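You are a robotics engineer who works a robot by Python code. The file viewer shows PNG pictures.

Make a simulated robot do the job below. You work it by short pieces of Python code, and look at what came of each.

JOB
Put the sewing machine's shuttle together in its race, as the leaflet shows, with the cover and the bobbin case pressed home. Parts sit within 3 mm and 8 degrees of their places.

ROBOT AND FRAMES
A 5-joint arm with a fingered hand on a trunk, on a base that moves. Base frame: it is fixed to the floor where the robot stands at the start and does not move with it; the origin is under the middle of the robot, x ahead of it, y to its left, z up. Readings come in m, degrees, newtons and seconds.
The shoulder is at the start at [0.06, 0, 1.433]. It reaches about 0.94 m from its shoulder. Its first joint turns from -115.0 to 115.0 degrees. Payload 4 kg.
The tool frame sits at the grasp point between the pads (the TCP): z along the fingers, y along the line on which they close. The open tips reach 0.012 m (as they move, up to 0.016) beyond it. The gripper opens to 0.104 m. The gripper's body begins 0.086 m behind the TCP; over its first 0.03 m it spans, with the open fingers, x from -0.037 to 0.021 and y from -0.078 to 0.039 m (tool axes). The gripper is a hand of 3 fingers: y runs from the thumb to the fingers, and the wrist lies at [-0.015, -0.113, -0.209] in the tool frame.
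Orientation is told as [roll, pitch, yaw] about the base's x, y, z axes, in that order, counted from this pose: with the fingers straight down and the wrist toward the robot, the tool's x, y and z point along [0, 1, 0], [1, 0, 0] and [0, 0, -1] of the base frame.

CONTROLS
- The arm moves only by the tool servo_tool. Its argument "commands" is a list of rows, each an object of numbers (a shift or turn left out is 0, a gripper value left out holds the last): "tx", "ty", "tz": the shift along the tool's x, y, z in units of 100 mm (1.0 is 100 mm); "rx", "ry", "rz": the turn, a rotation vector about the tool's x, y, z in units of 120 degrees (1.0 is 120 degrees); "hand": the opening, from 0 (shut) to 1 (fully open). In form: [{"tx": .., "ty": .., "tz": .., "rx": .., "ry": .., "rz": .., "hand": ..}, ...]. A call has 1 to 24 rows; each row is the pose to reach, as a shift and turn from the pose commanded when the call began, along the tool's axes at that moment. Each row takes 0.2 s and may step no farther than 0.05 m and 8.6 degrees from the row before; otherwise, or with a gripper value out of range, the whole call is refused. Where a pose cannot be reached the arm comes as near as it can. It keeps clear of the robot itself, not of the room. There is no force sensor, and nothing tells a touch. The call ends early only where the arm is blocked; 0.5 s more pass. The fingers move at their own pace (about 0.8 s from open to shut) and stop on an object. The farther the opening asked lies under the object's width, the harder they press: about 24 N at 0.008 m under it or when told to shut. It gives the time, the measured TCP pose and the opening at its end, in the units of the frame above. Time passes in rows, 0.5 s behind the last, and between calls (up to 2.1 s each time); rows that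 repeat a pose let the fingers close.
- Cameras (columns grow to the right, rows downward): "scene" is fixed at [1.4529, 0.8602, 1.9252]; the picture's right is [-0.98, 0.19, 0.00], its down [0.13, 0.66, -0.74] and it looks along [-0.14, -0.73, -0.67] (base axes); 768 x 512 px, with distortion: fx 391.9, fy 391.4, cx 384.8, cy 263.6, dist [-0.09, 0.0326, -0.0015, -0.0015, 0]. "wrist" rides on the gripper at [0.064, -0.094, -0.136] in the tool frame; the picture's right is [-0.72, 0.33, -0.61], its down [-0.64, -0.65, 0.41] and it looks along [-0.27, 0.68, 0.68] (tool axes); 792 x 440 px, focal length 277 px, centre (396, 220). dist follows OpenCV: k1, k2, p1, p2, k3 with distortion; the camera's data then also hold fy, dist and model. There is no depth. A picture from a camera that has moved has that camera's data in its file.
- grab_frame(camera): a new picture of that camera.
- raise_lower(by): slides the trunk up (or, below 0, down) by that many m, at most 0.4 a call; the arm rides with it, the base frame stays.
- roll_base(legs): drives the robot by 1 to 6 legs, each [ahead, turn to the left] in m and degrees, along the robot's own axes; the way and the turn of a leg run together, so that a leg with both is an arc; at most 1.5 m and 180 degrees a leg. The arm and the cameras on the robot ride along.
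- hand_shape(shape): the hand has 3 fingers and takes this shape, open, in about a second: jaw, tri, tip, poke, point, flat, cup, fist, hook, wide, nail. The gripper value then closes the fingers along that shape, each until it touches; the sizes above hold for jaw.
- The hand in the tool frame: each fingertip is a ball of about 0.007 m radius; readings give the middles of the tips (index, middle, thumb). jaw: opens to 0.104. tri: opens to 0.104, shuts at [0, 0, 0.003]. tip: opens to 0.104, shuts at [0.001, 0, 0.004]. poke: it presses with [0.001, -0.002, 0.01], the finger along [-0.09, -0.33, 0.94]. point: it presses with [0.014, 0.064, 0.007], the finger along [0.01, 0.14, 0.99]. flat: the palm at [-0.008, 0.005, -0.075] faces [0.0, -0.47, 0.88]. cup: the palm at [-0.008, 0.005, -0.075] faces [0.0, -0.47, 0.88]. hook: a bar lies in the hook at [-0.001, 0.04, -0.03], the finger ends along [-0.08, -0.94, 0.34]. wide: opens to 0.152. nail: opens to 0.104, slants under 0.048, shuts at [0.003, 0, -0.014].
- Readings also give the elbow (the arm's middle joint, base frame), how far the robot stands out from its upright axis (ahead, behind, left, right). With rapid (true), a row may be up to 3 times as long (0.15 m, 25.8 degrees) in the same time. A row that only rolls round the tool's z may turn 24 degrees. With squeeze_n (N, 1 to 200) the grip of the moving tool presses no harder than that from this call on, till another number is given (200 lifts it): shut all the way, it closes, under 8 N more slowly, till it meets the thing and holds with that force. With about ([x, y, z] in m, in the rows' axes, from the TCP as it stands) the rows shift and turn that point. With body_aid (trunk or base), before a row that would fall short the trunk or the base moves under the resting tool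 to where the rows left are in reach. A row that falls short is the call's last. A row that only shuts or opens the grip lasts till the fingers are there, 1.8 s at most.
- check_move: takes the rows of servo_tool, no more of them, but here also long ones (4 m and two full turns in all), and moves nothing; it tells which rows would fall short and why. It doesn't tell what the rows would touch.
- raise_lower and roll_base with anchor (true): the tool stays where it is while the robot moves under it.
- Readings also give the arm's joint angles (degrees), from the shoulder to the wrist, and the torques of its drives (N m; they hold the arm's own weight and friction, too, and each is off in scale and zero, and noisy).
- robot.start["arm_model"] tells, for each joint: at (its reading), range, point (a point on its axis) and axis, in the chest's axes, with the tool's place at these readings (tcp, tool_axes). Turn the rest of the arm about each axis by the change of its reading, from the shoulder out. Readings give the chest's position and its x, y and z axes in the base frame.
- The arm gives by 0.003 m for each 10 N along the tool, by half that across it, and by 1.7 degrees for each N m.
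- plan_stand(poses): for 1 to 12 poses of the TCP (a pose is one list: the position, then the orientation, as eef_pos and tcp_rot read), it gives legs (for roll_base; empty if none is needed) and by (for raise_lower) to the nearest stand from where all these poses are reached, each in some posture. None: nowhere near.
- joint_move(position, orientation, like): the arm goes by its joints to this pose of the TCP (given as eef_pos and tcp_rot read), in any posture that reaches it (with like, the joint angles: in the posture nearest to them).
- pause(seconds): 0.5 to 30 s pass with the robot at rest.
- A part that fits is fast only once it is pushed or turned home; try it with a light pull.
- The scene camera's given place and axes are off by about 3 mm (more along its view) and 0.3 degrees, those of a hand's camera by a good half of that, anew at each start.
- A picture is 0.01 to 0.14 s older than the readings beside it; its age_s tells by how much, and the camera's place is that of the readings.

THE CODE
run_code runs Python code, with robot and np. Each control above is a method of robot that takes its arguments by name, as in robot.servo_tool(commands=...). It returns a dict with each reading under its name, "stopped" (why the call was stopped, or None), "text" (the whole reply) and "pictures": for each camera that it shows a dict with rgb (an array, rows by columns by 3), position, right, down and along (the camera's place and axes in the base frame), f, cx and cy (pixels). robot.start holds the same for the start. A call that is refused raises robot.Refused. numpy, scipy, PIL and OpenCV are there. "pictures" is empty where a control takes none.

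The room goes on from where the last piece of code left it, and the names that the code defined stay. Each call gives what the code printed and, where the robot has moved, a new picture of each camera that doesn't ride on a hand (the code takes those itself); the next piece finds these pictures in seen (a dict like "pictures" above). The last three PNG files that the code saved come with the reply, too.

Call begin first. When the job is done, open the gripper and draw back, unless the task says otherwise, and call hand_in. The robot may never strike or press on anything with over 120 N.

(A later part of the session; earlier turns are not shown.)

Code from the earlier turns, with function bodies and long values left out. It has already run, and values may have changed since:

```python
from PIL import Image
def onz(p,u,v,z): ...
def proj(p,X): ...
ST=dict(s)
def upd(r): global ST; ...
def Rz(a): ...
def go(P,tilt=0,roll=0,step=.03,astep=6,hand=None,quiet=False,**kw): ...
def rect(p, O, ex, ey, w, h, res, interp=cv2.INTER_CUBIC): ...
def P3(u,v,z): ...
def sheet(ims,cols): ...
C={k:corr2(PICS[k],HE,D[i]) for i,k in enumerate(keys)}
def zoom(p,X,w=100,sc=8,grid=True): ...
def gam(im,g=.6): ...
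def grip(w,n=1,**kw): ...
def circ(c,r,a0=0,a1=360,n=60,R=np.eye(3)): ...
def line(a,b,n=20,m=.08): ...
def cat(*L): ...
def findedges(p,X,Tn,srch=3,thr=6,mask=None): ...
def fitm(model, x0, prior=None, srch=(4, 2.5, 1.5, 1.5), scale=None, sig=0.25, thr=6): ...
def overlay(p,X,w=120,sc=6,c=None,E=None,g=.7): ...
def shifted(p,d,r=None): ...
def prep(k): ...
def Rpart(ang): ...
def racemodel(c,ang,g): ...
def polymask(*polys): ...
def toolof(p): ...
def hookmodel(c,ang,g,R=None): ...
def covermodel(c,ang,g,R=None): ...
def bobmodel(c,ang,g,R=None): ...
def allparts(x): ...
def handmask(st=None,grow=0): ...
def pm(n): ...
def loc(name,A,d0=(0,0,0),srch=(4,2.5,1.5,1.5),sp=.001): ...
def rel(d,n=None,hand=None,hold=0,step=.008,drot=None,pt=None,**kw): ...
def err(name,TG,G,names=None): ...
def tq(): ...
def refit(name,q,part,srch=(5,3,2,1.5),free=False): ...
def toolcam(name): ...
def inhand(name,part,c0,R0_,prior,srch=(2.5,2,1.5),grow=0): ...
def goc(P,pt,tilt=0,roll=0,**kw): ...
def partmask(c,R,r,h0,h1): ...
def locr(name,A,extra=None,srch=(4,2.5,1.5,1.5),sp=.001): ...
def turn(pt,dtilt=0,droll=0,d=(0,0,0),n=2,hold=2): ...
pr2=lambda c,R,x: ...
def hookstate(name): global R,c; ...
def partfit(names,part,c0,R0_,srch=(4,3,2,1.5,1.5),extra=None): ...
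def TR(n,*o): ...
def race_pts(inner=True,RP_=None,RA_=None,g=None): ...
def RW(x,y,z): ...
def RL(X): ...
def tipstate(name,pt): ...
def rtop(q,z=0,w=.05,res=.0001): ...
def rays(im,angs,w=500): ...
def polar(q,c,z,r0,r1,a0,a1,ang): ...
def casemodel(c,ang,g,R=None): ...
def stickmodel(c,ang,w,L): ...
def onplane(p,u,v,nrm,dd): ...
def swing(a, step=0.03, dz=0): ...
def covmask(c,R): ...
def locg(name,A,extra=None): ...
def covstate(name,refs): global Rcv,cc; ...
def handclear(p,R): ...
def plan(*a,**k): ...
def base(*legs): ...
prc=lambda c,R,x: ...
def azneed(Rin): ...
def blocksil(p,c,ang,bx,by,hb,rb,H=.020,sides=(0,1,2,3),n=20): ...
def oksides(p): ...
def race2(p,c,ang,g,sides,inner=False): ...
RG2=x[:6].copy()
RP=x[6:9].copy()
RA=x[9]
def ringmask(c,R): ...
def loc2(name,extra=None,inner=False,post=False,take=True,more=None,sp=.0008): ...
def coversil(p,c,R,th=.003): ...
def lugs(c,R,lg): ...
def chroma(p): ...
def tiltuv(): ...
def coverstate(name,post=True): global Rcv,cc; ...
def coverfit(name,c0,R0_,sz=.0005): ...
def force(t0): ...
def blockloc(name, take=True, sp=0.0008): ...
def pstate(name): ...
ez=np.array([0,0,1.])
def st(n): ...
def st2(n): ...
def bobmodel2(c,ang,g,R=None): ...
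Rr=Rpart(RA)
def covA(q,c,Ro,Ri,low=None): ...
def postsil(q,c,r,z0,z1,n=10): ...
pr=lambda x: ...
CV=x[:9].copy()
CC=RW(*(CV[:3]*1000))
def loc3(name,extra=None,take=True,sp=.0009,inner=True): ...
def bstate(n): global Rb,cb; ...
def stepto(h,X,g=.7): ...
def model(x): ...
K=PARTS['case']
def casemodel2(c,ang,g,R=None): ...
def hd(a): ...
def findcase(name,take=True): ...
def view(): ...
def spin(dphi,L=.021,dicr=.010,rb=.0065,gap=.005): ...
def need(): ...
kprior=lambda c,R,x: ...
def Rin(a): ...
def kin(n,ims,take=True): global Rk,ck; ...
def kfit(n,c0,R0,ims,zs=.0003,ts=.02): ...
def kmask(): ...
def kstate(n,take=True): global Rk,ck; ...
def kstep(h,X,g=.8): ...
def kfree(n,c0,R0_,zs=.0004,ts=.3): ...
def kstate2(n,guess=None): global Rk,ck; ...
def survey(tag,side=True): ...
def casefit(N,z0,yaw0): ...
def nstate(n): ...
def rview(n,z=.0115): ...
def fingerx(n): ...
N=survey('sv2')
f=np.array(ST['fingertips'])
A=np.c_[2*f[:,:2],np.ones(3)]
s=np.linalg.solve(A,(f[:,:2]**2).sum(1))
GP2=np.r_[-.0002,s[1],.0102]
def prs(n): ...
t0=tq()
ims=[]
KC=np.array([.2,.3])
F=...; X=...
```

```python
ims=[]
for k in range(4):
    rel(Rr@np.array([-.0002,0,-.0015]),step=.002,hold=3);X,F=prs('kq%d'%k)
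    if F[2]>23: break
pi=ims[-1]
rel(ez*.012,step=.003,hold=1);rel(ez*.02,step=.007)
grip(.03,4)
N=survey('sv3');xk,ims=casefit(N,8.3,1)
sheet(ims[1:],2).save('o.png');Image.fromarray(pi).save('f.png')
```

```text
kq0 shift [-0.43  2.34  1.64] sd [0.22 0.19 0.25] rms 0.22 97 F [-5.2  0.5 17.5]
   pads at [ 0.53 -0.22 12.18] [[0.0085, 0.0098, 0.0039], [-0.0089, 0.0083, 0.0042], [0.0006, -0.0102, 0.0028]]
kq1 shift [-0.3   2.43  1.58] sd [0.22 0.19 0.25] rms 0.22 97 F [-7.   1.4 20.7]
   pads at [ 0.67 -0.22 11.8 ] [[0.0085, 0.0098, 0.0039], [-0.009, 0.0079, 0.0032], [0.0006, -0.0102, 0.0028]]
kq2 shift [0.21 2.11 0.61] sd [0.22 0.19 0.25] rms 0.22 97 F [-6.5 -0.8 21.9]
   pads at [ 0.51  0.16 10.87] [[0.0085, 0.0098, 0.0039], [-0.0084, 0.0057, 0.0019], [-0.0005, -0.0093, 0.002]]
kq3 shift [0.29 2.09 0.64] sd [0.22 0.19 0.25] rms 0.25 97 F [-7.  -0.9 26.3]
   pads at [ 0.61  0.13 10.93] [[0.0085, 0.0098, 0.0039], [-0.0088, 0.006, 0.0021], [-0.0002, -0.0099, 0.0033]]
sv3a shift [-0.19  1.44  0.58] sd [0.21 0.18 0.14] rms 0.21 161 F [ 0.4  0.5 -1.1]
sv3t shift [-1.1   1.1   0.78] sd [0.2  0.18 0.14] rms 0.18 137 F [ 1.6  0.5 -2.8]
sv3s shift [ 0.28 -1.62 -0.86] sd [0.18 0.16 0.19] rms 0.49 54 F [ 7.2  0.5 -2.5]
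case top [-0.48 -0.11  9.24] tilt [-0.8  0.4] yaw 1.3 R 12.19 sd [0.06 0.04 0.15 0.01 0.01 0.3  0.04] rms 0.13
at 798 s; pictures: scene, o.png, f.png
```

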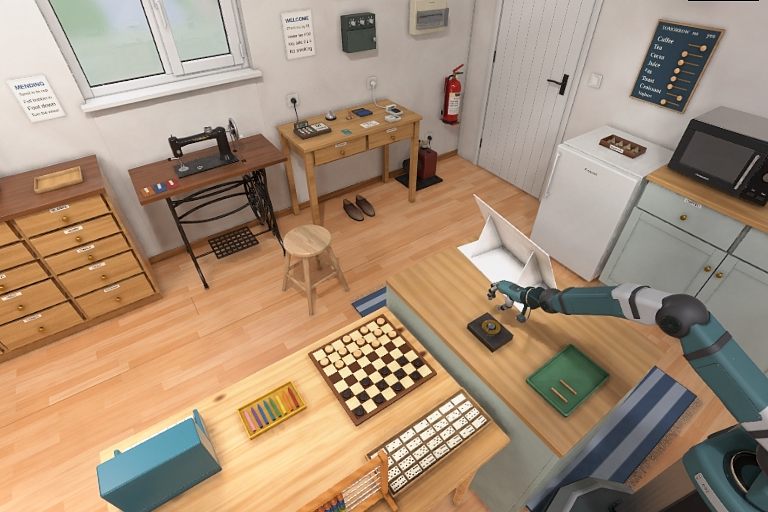

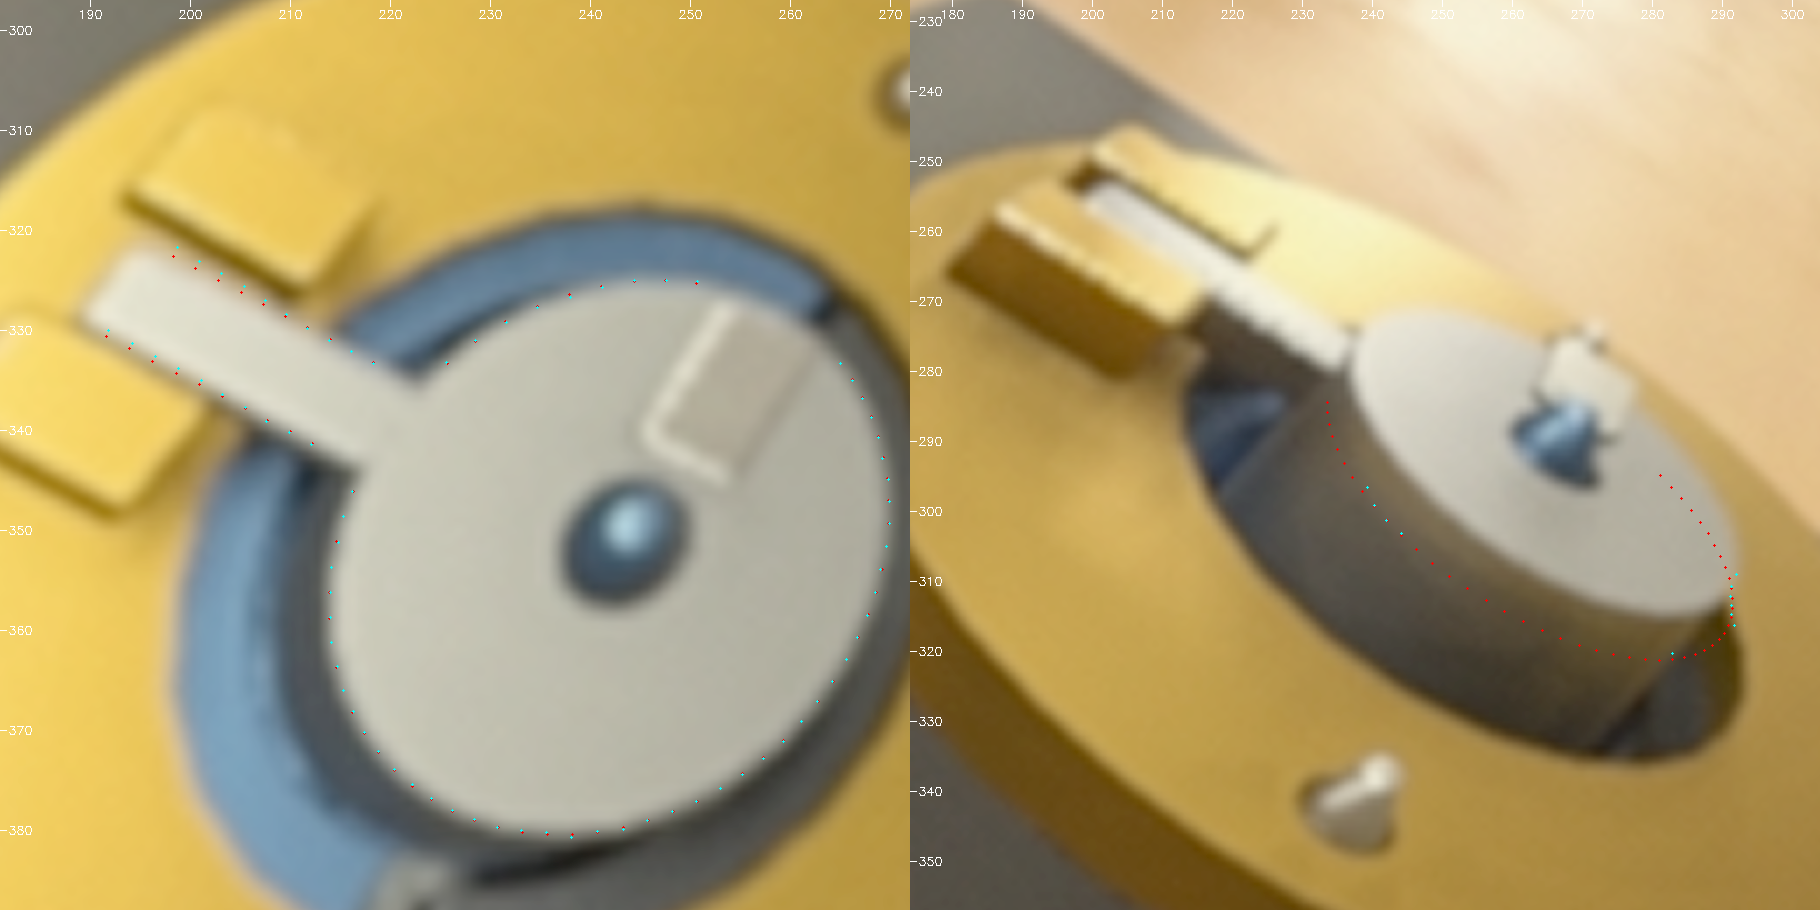

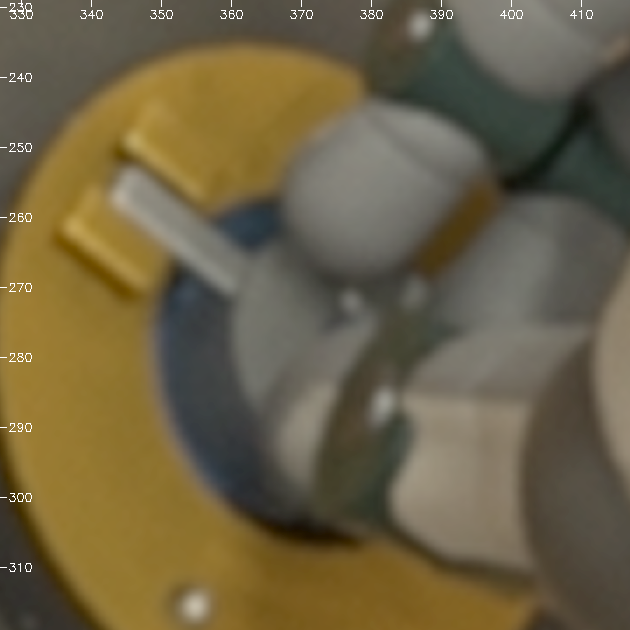

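```python
def loc4(name,d0s):
    p=prep(name);mk=handmask(p['st']);sides=oksides(p);best=None
    for d0 in d0s:
        def model(x):
            q=shifted(p,x[:3],x[3:]);X,T=cat(blocksil(q,RP,RA,RG2[3],RG2[4],RG2[2],RG2[5],sides=sides),circ(CC,CV[3],n=90,R=Rr),circ(CC,CV[4],100,260,24,Rr))
            if 'hid' not in p:
                Y=np.array([onz(q,*u,CC[2]) for u in proj(q,X)]).reshape(-1,3);p['hid']=(np.linalg.norm(Y-CC,axis=1)<CV[3]+.004)&(X[:,2]<RP[2]-.005)
            return [(q,X[~p['hid']],T[~p['hid']],mk)]
        x,sd,rms,n_,E=fitm(model,np.r_[np.array(d0)/1000,0,0,0],prior=lambda x:np.r_[x[:3]/.0012,x[3:]/.0015],srch=(6,4,2.5,1.5,1.5),scale=.001)
        if best is None or n_/(rms+.2)>best[0]: best=(n_/(rms+.2),x,rms,n_,model(x)[0][0])
    C[name]=best[4];print(name,(best[1][:3]*1000).round(2),round(best[2],2),best[3])
for t in ('sv2','sv3'):
    loc4(t+'s',[(-1,2,0),(-1,2,1.5),(0,0,1.5)])
    xk,ims=casefit([t+'a',t+'t',t+'s'],8.3,1)
out=[]
for t in ('sv2','sv3'):
    q=C[t+'s'];out.append(gam(rect(q,RW(0,34,15),-Rr[:,1],-ez,.056,.028,.00004),.7))
sheet(out,1).save('o.png')
```

```text
sv2s [-1.33  2.04  0.43] 0.25 139
case top [-0.11  0.4   8.38] tilt [-0.  -0.3] yaw 1.4 R 12.21 sd [0.04 0.03 0.06 0.   0.01 0.2  0.03] rms 0.11
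sv3s [-1.41  1.31 -1.93] 0.21 141
case top [-0.35 -0.19  8.81] tilt [ 0.2 -0.4] yaw 1.7 R 12.22 sd [0.04 0.03 0.06 0.   0.01 0.22 0.03] rms 0.12
at 798 s; pictures: o.png
```

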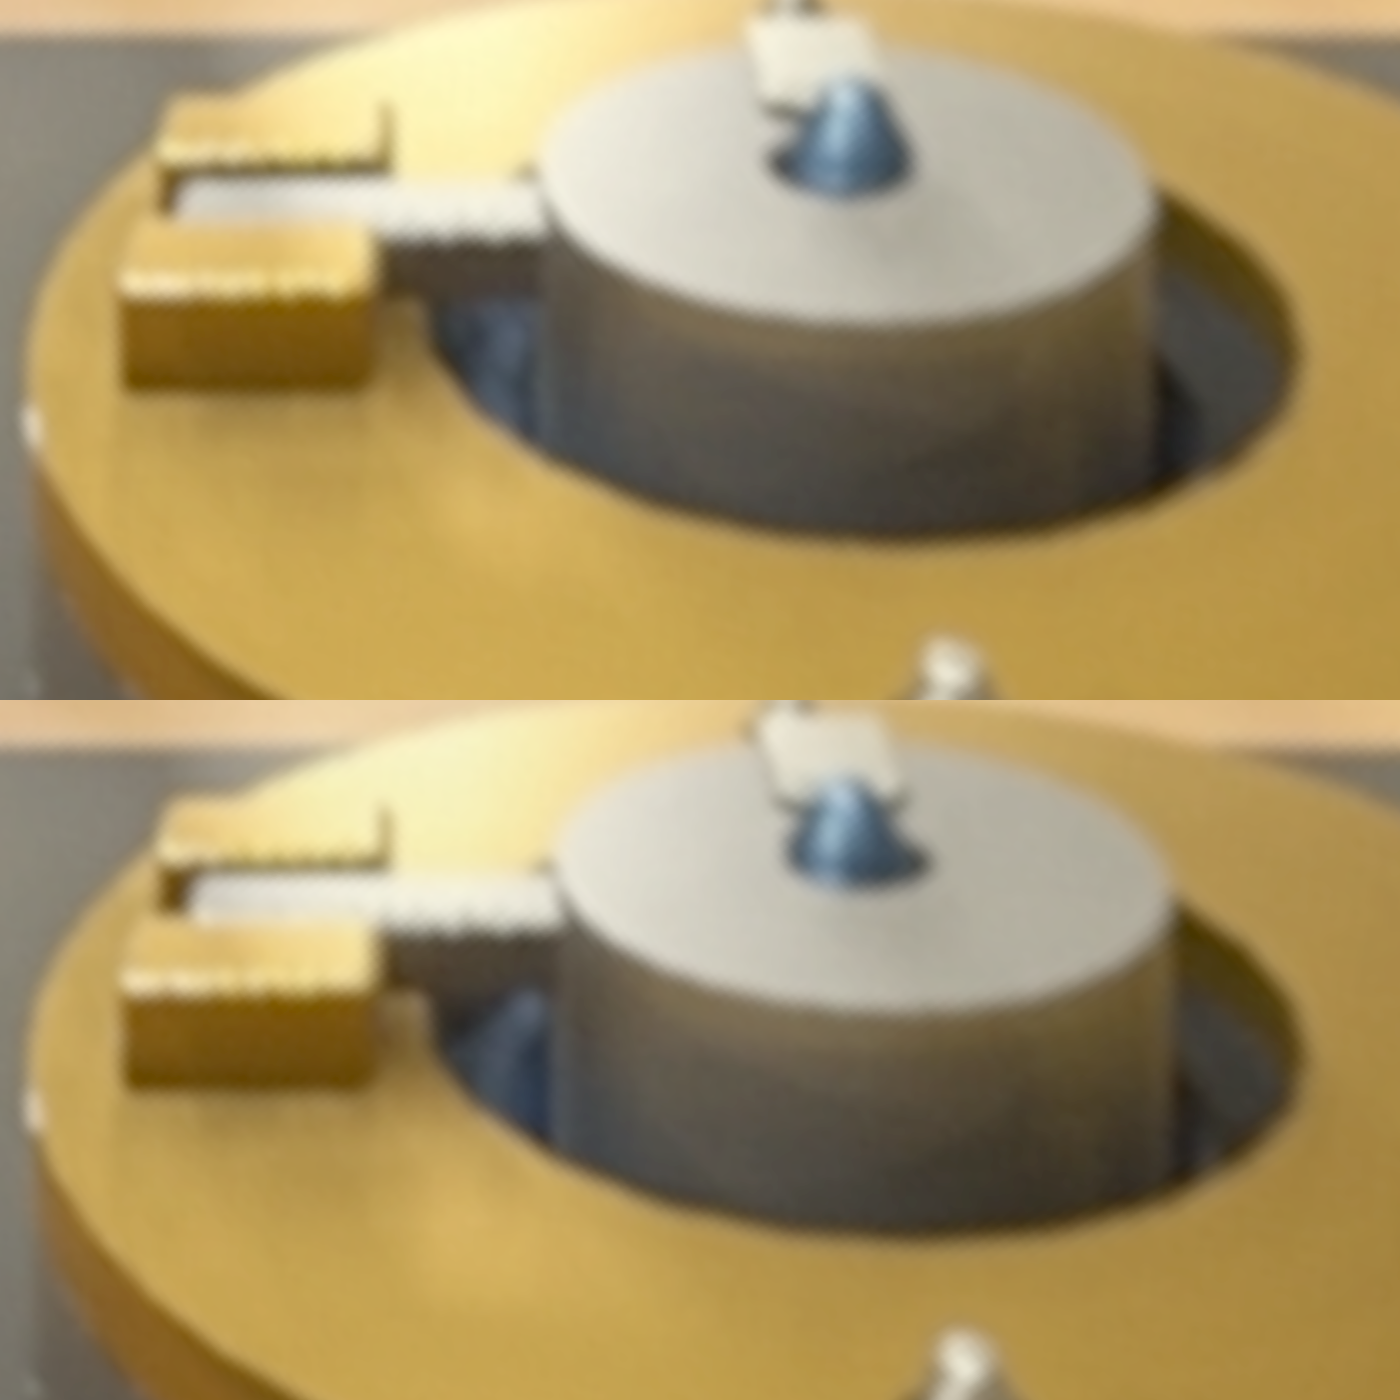

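```python
go(P3(.43,-.43,.92),0,0,quiet=True)
upd(robot.hand_shape(shape='nail'));grip(.031,6,squeeze_n=200);print(ST['fingertips'],ST['opening'])
f=np.array(ST['fingertips']);GN=np.r_[(f[0,:2]+f[2,:2])/2,-.0055];print(GN)
KC=np.array([-.35,-.2])
goc(RW(*KC,26),GN,0,0,step=.015)
ims=[]
def pul(n):
    q,tp,tR=loc3(n,inner=False);X=tp+tR@GN
    print('   nails at',RL(X).round(2),ST['opening'],ST['fingertips']);ims.append(gam(zoom(q,RW(0,4,6),w=100,sc=6)[0],.7));return X,Rr.T@force(t0)
X,F=pul('pl0')
rel(RW(*KC,13)-X,step=.004,hold=1);t0=tq();X,F=pul('pl1')
sheet(ims,3).save('o.png')
```

```text
[[0.0022, 0.0231, -0.0138], [-0.0085, -0.0035, -0.0466], [0.001, -0.0236, -0.0153]] 0.0315
[ 0.0016 -0.0003 -0.0055]
t 804.0 pos [0.926, 0.0921, 0.8797] rpy [0.0, -0.2, -64.6] open 0.0315 q [69.5, 61.0, 66.6, 15.3, 0.0] base [0.541, 0.7444, 4.9] chestz 1.1437 stop None
pl0 shift [ 0.37  1.48 -0.36] sd [0.22 0.2  0.26] rms 0.2 105 F [-0.3  0.2  0.1]
   nails at [-2.47 -1.92 27.91] 0.0315 [[0.0022, 0.0231, -0.0138], [-0.0085, -0.0035, -0.0466], [0.001, -0.0236, -0.0153]]
pl1 shift [1.02 2.2  1.4 ] sd [0.22 0.2  0.28] rms 0.28 86 F [0. 0. 0.]
   nails at [-0.29 -0.07 13.58] 0.0315 [[0.0022, 0.0231, -0.0138], [-0.0085, -0.0035, -0.0466], [0.001, -0.0236, -0.0153]]
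at 805 s; pictures: scene, o.png
```

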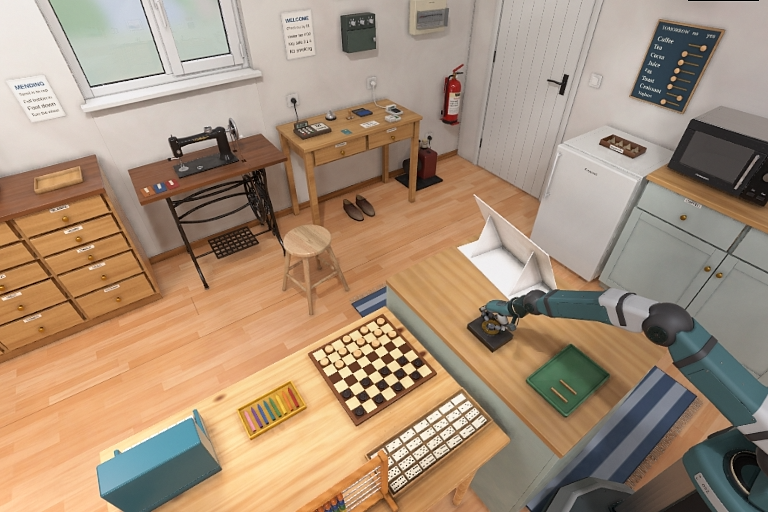

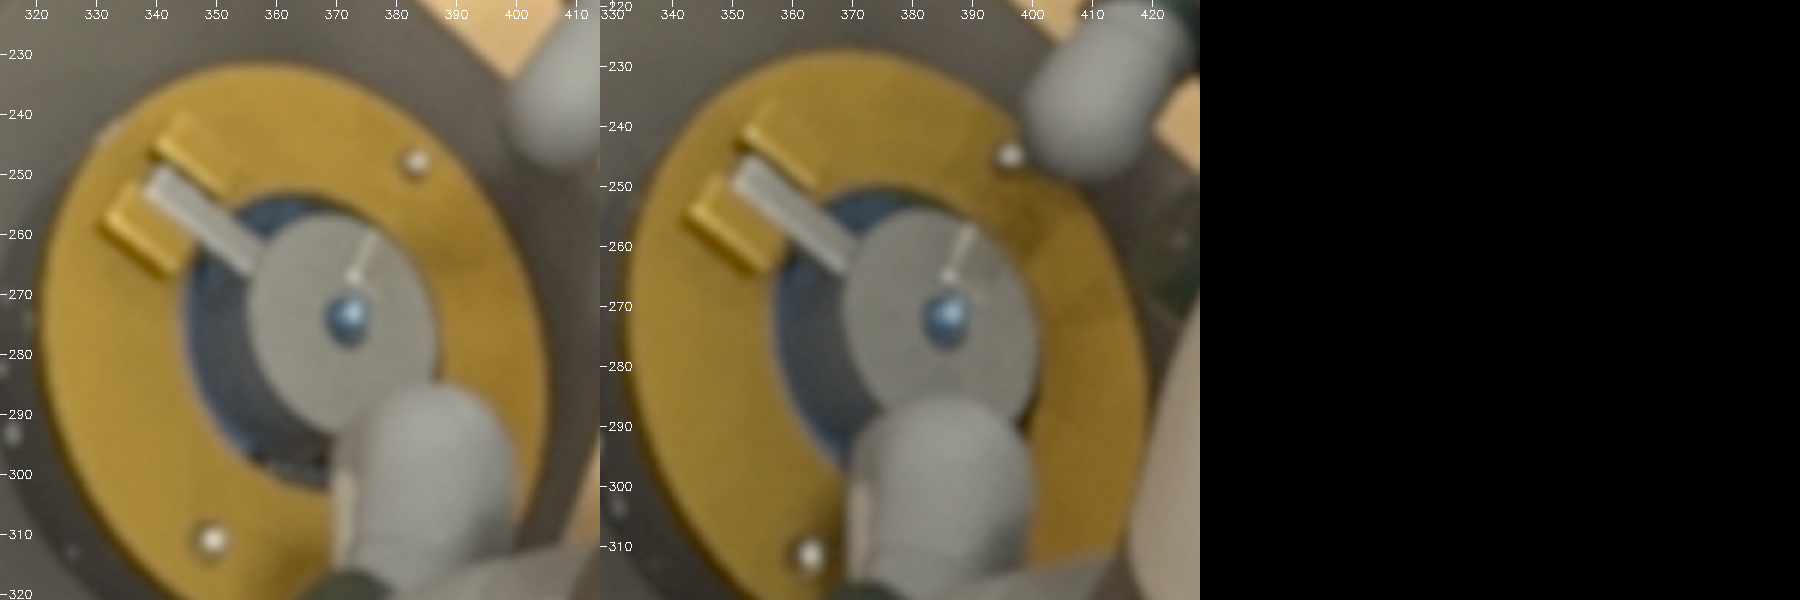

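```python
ims=[]
rel(RW(*KC,7.5)-X,step=.002,hold=1);X,F=pul('pl2')
rel(RW(*KC,4.6)-X,step=.0015,hold=1);X,F=pul('pl3')
grip(.010,5,squeeze_n=3);X,F=pul('pl4');t0=tq()
sheet(ims,3).save('o.png')
```

```text
pl2 shift [-0.41  1.88  0.74] sd [0.21 0.19 0.27] rms 0.28 81 F [ 0.  -1.1 -0. ]
   nails at [-0.7  -0.14  6.79] 0.0315 [[0.0022, 0.0231, -0.0138], [-0.0085, -0.0035, -0.0466], [0.001, -0.0236, -0.0153]]
pl3 shift [-1.71  2.5   1.74] sd [0.21 0.2  0.28] rms 0.27 80 F [-0.7 -0.8  2.1]
   nails at [-0.14 -0.29  5.94] 0.0319 [[0.0022, 0.0231, -0.0138], [-0.0085, -0.0035, -0.0466], [0.001, -0.0236, -0.0153]]
pl4 shift [-1.52  2.45  1.77] sd [0.21 0.2  0.27] rms 0.29 79 F [-0.7 -0.9 -0.6]
   nails at [-0.77 -0.29  5.47] 0.0217 [[0.0028, 0.0169, -0.0141], [-0.0097, -0.0029, -0.053], [0.0023, -0.0195, -0.0153]]
at 808 s; pictures: scene, o.png
```

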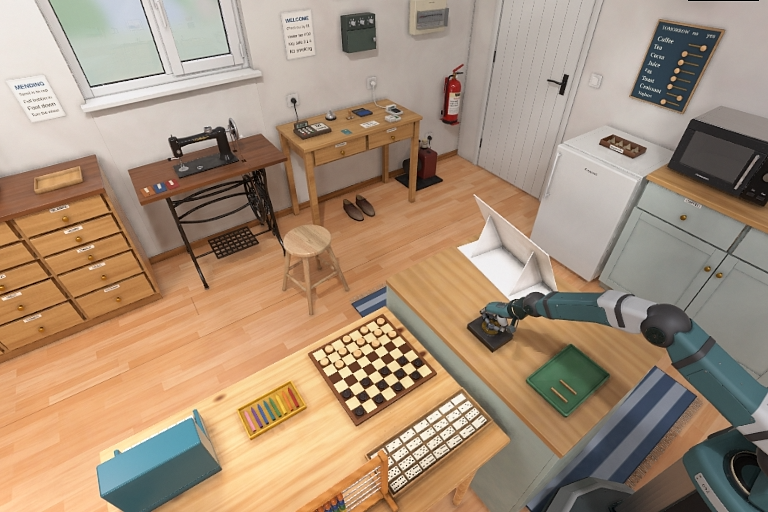

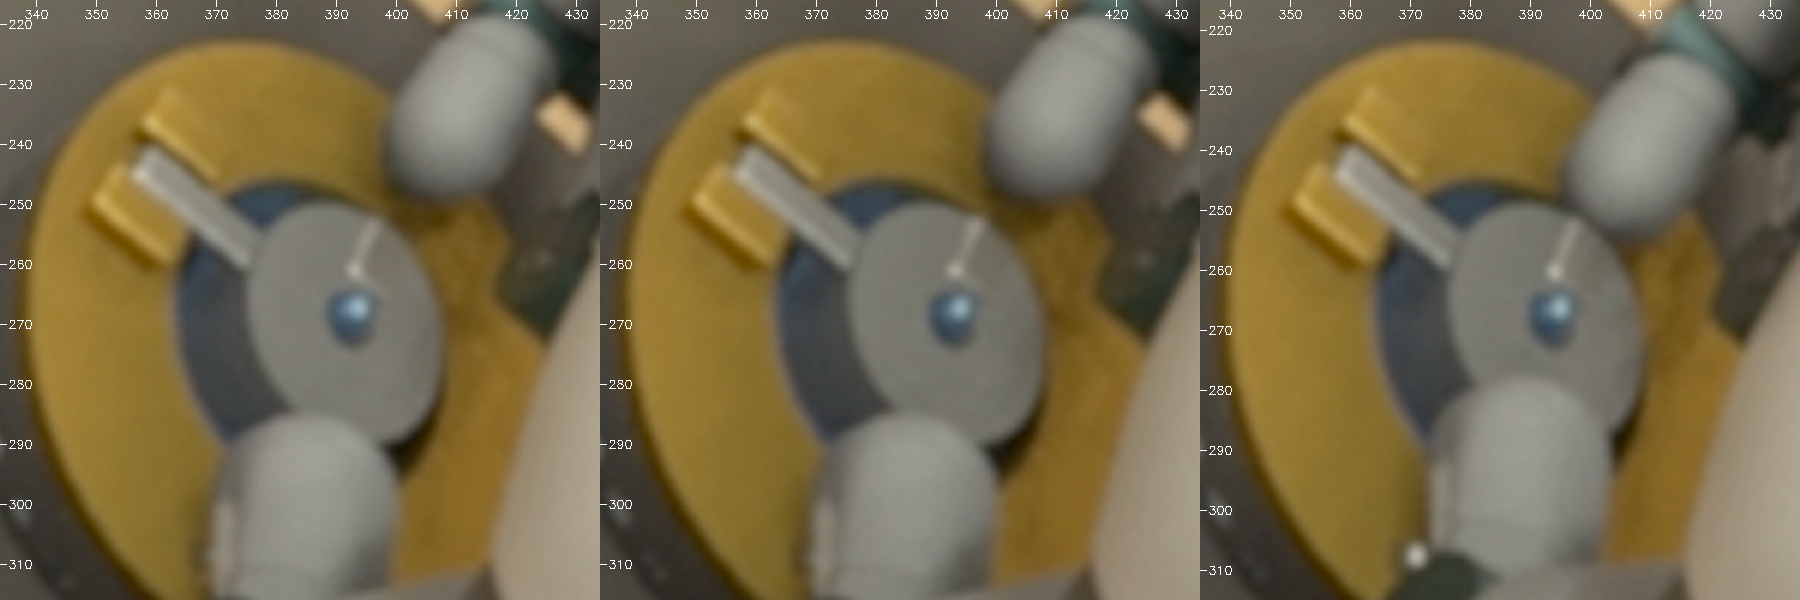

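```python
def caseh(n):
    q=C[n];g=K['g'];mk=handmask(q['st'],1)
    def model(x):
        R=Rr@Rz(1.7);c=RW(-.35,-.19,x[0]);e=lambda a,b,h=-.0009:c+R@np.array([a,b,h])
        return [(q,*cat(circ(c,.01222,105,150,12,R),circ(c,.01222,35,75,10,R),line(e(g[2],.0135),e(g[2],.018),5),line(e(-g[2],.0135),e(-g[2],.018),5)),mk)]
    x,sd,rms,n_,E=fitm(model,[8.8],srch=(3,2,1.5),scale=[1]);print('   case top z',x.round(2),'rms',round(rms,2),n_)
for n in ('pl1','pl3','pl4'): caseh(n)
ims=[]
for k in range(3):
    rel(ez*.001,step=.001,hold=1);X,F=pul('pm%d'%k);caseh('pm%d'%k)
sheet(ims,3).save('o.png')
```

```text
case top z [8.73] rms 0.44 32
   case top z [8.8] rms 0.4 32
   case top z [8.78] rms 0.39 31
pm0 shift [-0.04  1.54  0.7 ] sd [0.21 0.2  0.26] rms 0.29 81 F [-0.3 -0.9 -0.3]
   nails at [-1.06 -0.36  5.46] 0.0211 [[0.0028, 0.0169, -0.0141], [-0.0097, -0.0029, -0.053], [0.0023, -0.0195, -0.0153]]
   case top z [8.86] rms 0.27 31
pm1 shift [-1.06  0.77  1.3 ] sd [0.21 0.19 0.26] rms 0.25 83 F [ 0.6  0.1 -0.2]
   nails at [-1.44 -0.18  6.88] 0.0193 [[0.0027, 0.0162, -0.0139], [-0.0097, -0.0029, -0.053], [0.0024, -0.0185, -0.0153]]
   case top z [8.86] rms 0.32 31
pm2 shift [-0.12  1.55  0.42] sd [0.21 0.2  0.26] rms 0.26 81 F [ 0.5  1.1 -1.5]
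   nails at [-1.4  -0.36  7.79] 0.0183 [[0.0027, 0.0162, -0.0139], [-0.0089, -0.0039, -0.0528], [0.0024, -0.0177, -0.0141]]
   case top z [8.82] rms 0.44 30
at 810 s; pictures: scene, o.png
```

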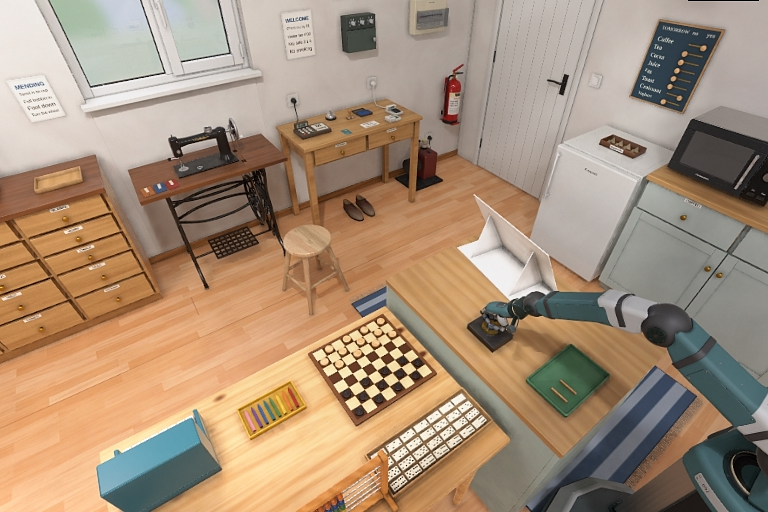

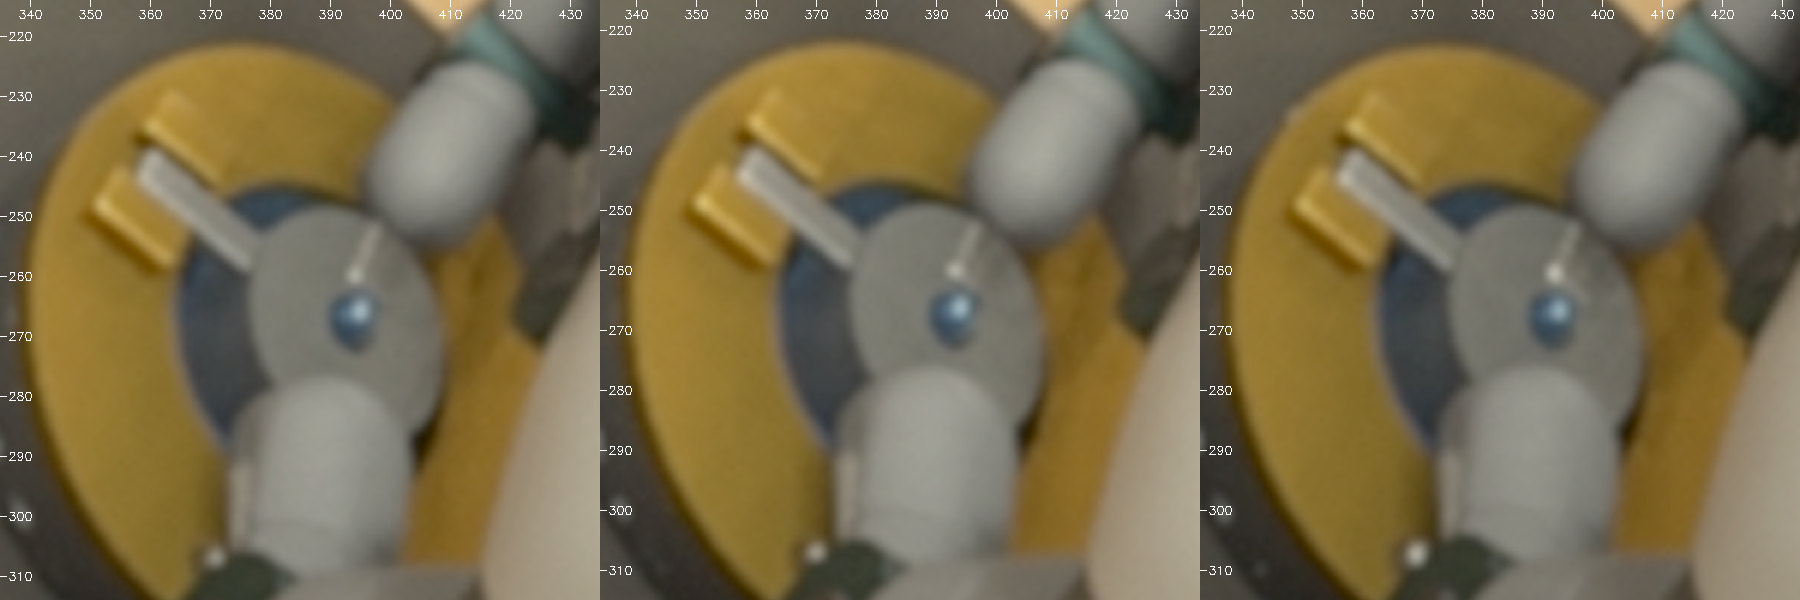

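```python
def casexy(n):
    q=C[n];g=K['g'];mk=handmask(q['st'],1)
    def model(x):
        R=Rr@Rz(1.7);c=RW(x[0],x[1],8.8);e=lambda a,b,h=-.0009:c+R@np.array([a,b,h])
        return [(q,*cat(circ(c,.01222,105,150,12,R),circ(c,.01222,35,75,10,R),line(e(g[2],.0135),e(g[2],.018),5),line(e(-g[2],.0135),e(-g[2],.018),5),line(e(-g[2],g[3]),e(g[2],g[3]),3,.3)),mk)]
    x,sd,rms,n_,E=fitm(model,[-.35,-.19],srch=(3,2,1.5),scale=[1,1]);print('   case xy (at z 8.8)',x.round(2),'sd',sd.round(2),'rms',round(rms,2),n_)
for n in ('pl1','pl4','pm2'): casexy(n)
ims=[]
grip(.026,3);X,F=pul('pn0');t0=tq()
rel(RW(*KC,5)-X,step=.0015,hold=1);X,F=pul('pn1')
rel(RW(*KC,3.2)-X,step=.0015,hold=1);X,F=pul('pn2')
grip(.012,6,squeeze_n=4);X,F=pul('pn3');casexy('pn3')
sheet(ims[1:],3).save('o.png')
```

```text
case xy (at z 8.8) [-0.29  0.01] sd [0.1 0.1] rms 0.21 35
   case xy (at z 8.8) [-0.28 -0.01] sd [0.1 0.1] rms 0.16 32
   case xy (at z 8.8) [-0.25  0.  ] sd [0.11 0.1 ] rms 0.25 33
pn0 shift [-0.1   1.03  1.45] sd [0.21 0.19 0.26] rms 0.24 82 F [ 1.2  0.  -0.3]
   nails at [-0.64 -0.96  8.07] 0.0264 [[0.0029, 0.0198, -0.0137], [-0.0095, -0.0039, -0.0481], [0.0025, -0.021, -0.0154]]
pn1 shift [ 0.61  1.69 -0.16] sd [0.21 0.2  0.27] rms 0.29 80 F [-1.   0.6  2.4]
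   nails at [-0.05  0.37  4.92] 0.0267 [[0.0024, 0.0193, -0.0133], [-0.0089, -0.0042, -0.0478], [0.0025, -0.021, -0.0154]]
pn2 shift [-0.01  1.12  0.8 ] sd [0.22 0.25 0.38] rms 0.39 79 F [-2.5  1.2  7.1]
   nails at [-1.3   0.45  5.93] 0.0268 [[0.0024, 0.0193, -0.0133], [-0.0089, -0.0042, -0.0478], [0.0025, -0.021, -0.0154]]
pn3 shift [-0.88  1.83  0.54] sd [0.22 0.21 0.28] rms 0.37 78 F [-2.9  0.1  4.8]
   nails at [-1.67 -0.09  4.68] 0.0189 [[0.0036, 0.0162, -0.0143], [-0.0094, -0.0039, -0.0554], [0.0012, -0.0181, -0.015]]
   case xy (at z 8.8) [-0.24  0.01] sd [0.11 0.1 ] rms 0.15 30
at 815 s; pictures: scene, o.png
```

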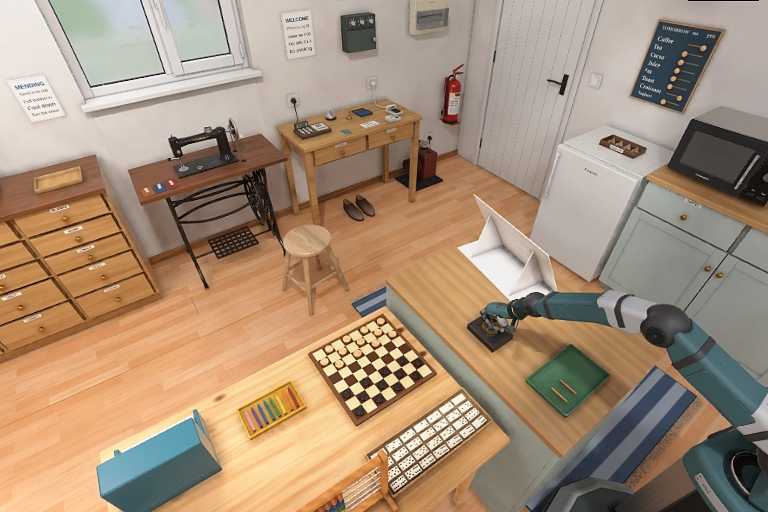

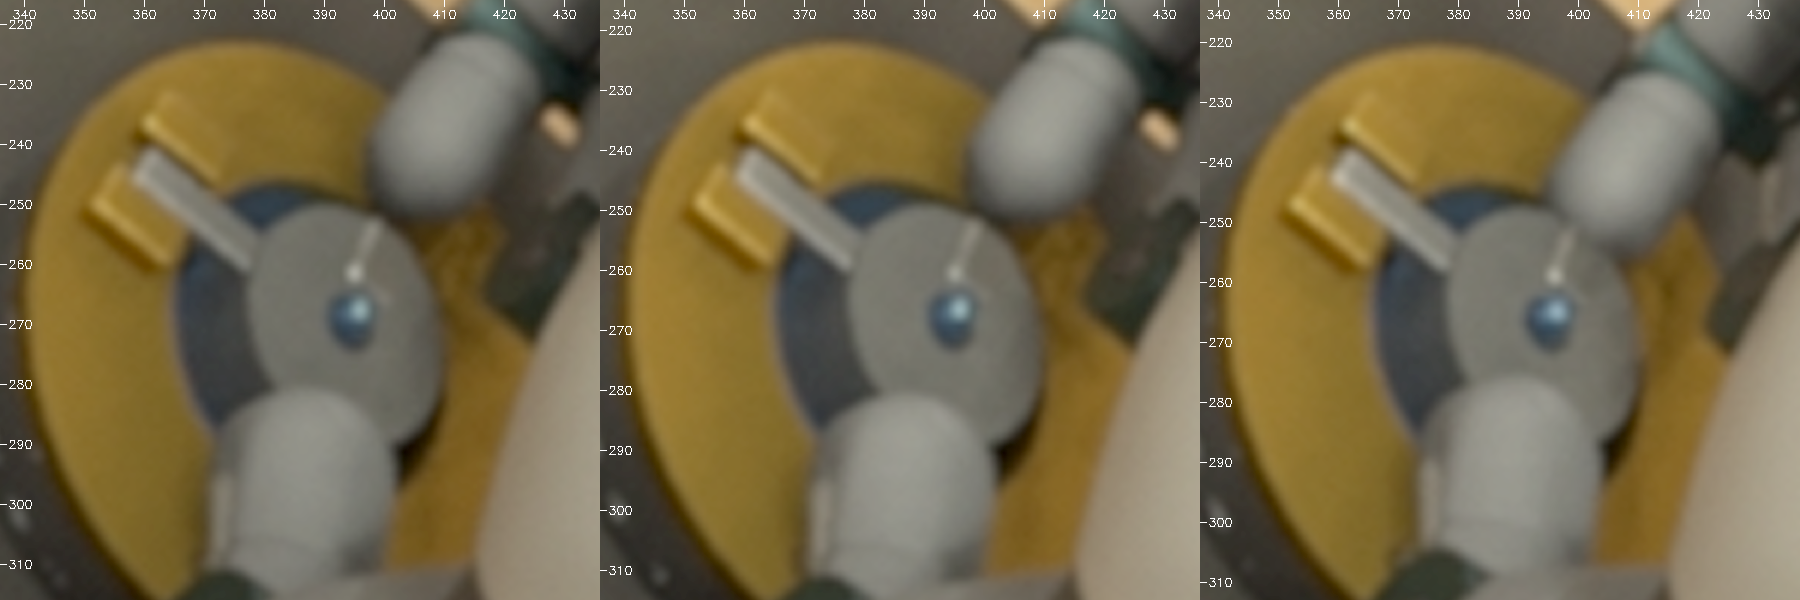

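```python
ims=[]
for k,d in enumerate([(.6,0,1.5),(0,1.6,0),(0,-3.2,0),(1.6,1.6,0),(-1.2,0,1),(0,0,1),(0,0,1)]):
    rel(Rr@np.array(d)/1000,step=.001,hold=1);X,F=pul('po%d'%k);casexy('po%d'%k)
sheet(ims[1:],3).save('o.png')
```

```text
po0 shift [-0.89  1.8   0.47] sd [0.22 0.2  0.28] rms 0.39 78 F [-2.9 -0.9  3.2]
   nails at [-1.49  0.02  4.82] 0.0189 [[0.0036, 0.0162, -0.0143], [-0.0094, -0.0039, -0.0554], [0.0012, -0.0181, -0.015]]
   case xy (at z 8.8) [-0.22  0.04] sd [0.11 0.1 ] rms 0.14 30
po1 shift [-0.63  0.84  0.81] sd [0.21 0.2  0.29] rms 0.27 80 F [-2.7 -1.7  2.2]
   nails at [-1.38  0.71  5.23] 0.019 [[0.0036, 0.0162, -0.0143], [-0.0094, -0.0039, -0.0554], [0.0012, -0.0181, -0.015]]
   case xy (at z 8.8) [-0.3   0.07] sd [0.11 0.1 ] rms 0.15 31
po2 shift [-0.49  1.79 -0.09] sd [0.21 0.2  0.27] rms 0.32 80 F [-3.1  0.   1.4]
   nails at [-1.26 -0.77  5.05] 0.0191 [[0.0036, 0.0162, -0.0143], [-0.0094, -0.0039, -0.0554], [0.0037, -0.0182, -0.0152]]
   case xy (at z 8.8) [-0.25 -0.08] sd [0.11 0.1 ] rms 0.2 29
po3 shift [-0.6   1.83 -0.13] sd [0.21 0.2  0.28] rms 0.31 80 F [-3.9 -1.4  0.5]
   nails at [-1.19 -0.61  5.18] 0.0191 [[0.0036, 0.0162, -0.0143], [-0.0094, -0.0039, -0.0554], [0.0037, -0.0182, -0.0152]]
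   case xy (at z 8.8) [-0.24 -0.07] sd [0.12 0.1 ] rms 0.22 29
po4 shift [-0.67  1.82 -0.02] sd [0.21 0.2  0.27] rms 0.29 81 F [-2.3 -1.7  0.1]
   nails at [-1.37 -0.39  5.29] 0.0191 [[0.0036, 0.0162, -0.0143], [-0.0094, -0.0039, -0.0554], [0.0037, -0.0182, -0.0152]]
   case xy (at z 8.8) [-0.28 -0.04] sd [0.11 0.1 ] rms 0.16 29
po5 shift [0.39 1.1  0.26] sd [0.22 0.2  0.28] rms 0.33 79 F [-1.5 -0.7  0.5]
   nails at [-0.92  0.32  6.23] 0.0184 [[0.0036, 0.0162, -0.0143], [-0.0094, -0.0039, -0.0554], [0.0037, -0.0182, -0.0152]]
   case xy (at z 8.8) [0.46 0.78] sd [0.11 0.1 ] rms 0.17 31
po6 shift [0.31 1.37 0.98] sd [0.21 0.2  0.27] rms 0.26 78 F [-0.9 -1.4 -1.6]
   nails at [-0.63  0.33  6.56] 0.0184 [[0.0036, 0.0162, -0.0143], [-0.0094, -0.0039, -0.0554], [0.0037, -0.0182, -0.0152]]
   case xy (at z 8.8) [0.69 0.65] sd [0.12 0.11] rms 0.27 29
at 821 s; pictures: scene, o.png
```

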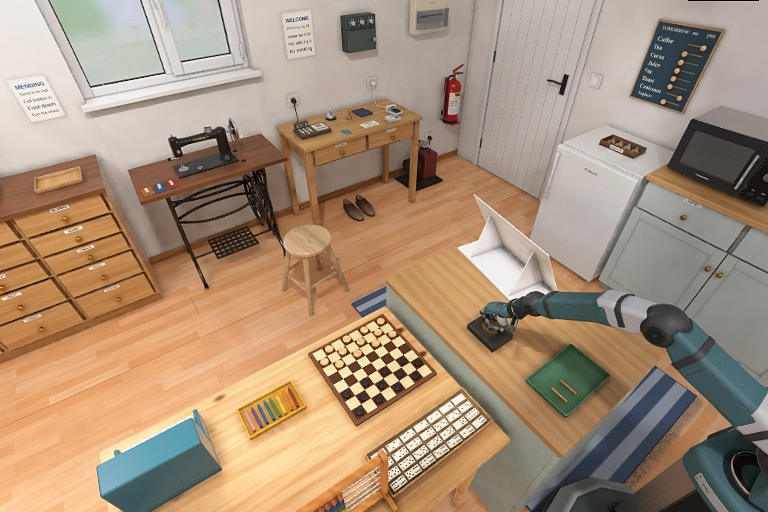

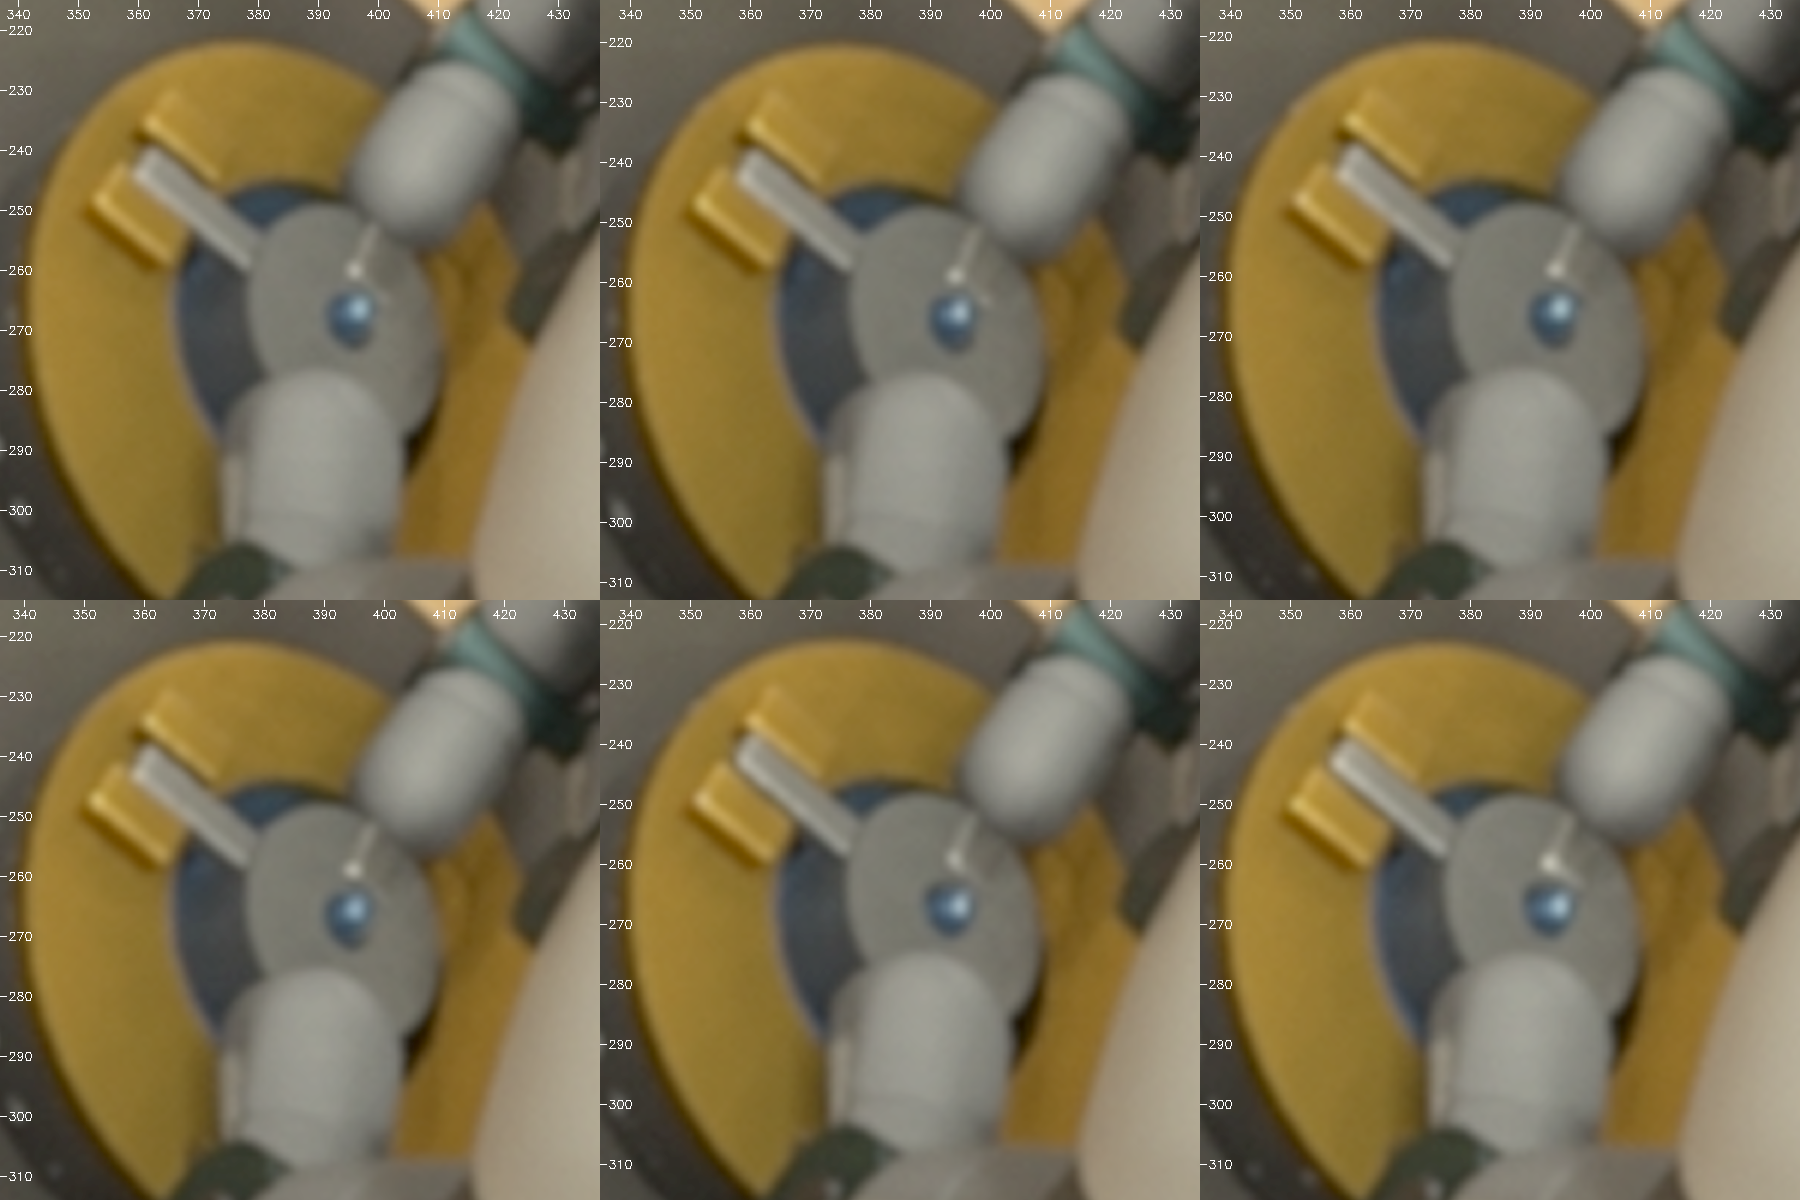

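```python
caseh('po6')
rel(-ez*.001,step=.001,hold=1)
grip(.027,4);X,F=pul('pp0');casexy('pp0')
rel(ez*.025,step=.005,hold=1)
go(P3(.43,-.43,.92),0,0,quiet=True);upd(robot.hand_shape(shape='tri'));grip(.03,4,squeeze_n=200)
def survey2(t):
    N=survey(t);loc4(t+'s',[(-1,2,0),(-1,2,1.5),(-1,1.5,-1.5)]);xk,ims=casefit(N,8.5,1)
    return xk,gam(rect(C[t+'s'],RW(0,34,15),-Rr[:,1],-ez,.056,.028,.00004),.7)
xk,im=survey2('sv4');Image.fromarray(im).save('o.png')
```

```text
case top z [9.35] rms 0.88 18
pp0 shift [0.56 2.26 0.35] sd [0.21 0.2  0.27] rms 0.32 79 F [ 0.1  0.2 -0.1]
   nails at [0.71 0.48 6.49] 0.0268 [[0.0017, 0.0207, -0.0138], [-0.0086, -0.0039, -0.0493], [0.0019, -0.0209, -0.0152]]
   case xy (at z 8.8) [0.25 0.85] sd [0.11 0.1 ] rms 0.29 32
sv4a shift [-0.51  0.21  0.56] sd [0.21 0.18 0.14] rms 0.14 162 F [ 0.3  0.1 -0.9]
sv4t shift [-0.    0.04  0.71] sd [0.2  0.18 0.15] rms 0.19 127 F [ 1.5 -0.1 -2.9]
sv4s shift [ 0.85 -2.51 -1.26] sd [0.17 0.13 0.15] rms 0.33 60 F [ 8.   0.2 -3.1]
sv4s [-0.68  1.75 -1.12] 0.24 138
case top [0.41 0.6  8.39] tilt [ 0.1 -0.3] yaw 0.8 R 12.21 sd [0.04 0.03 0.06 0.01 0.01 0.23 0.03] rms 0.12
at 833 s; pictures: scene, o.png
```

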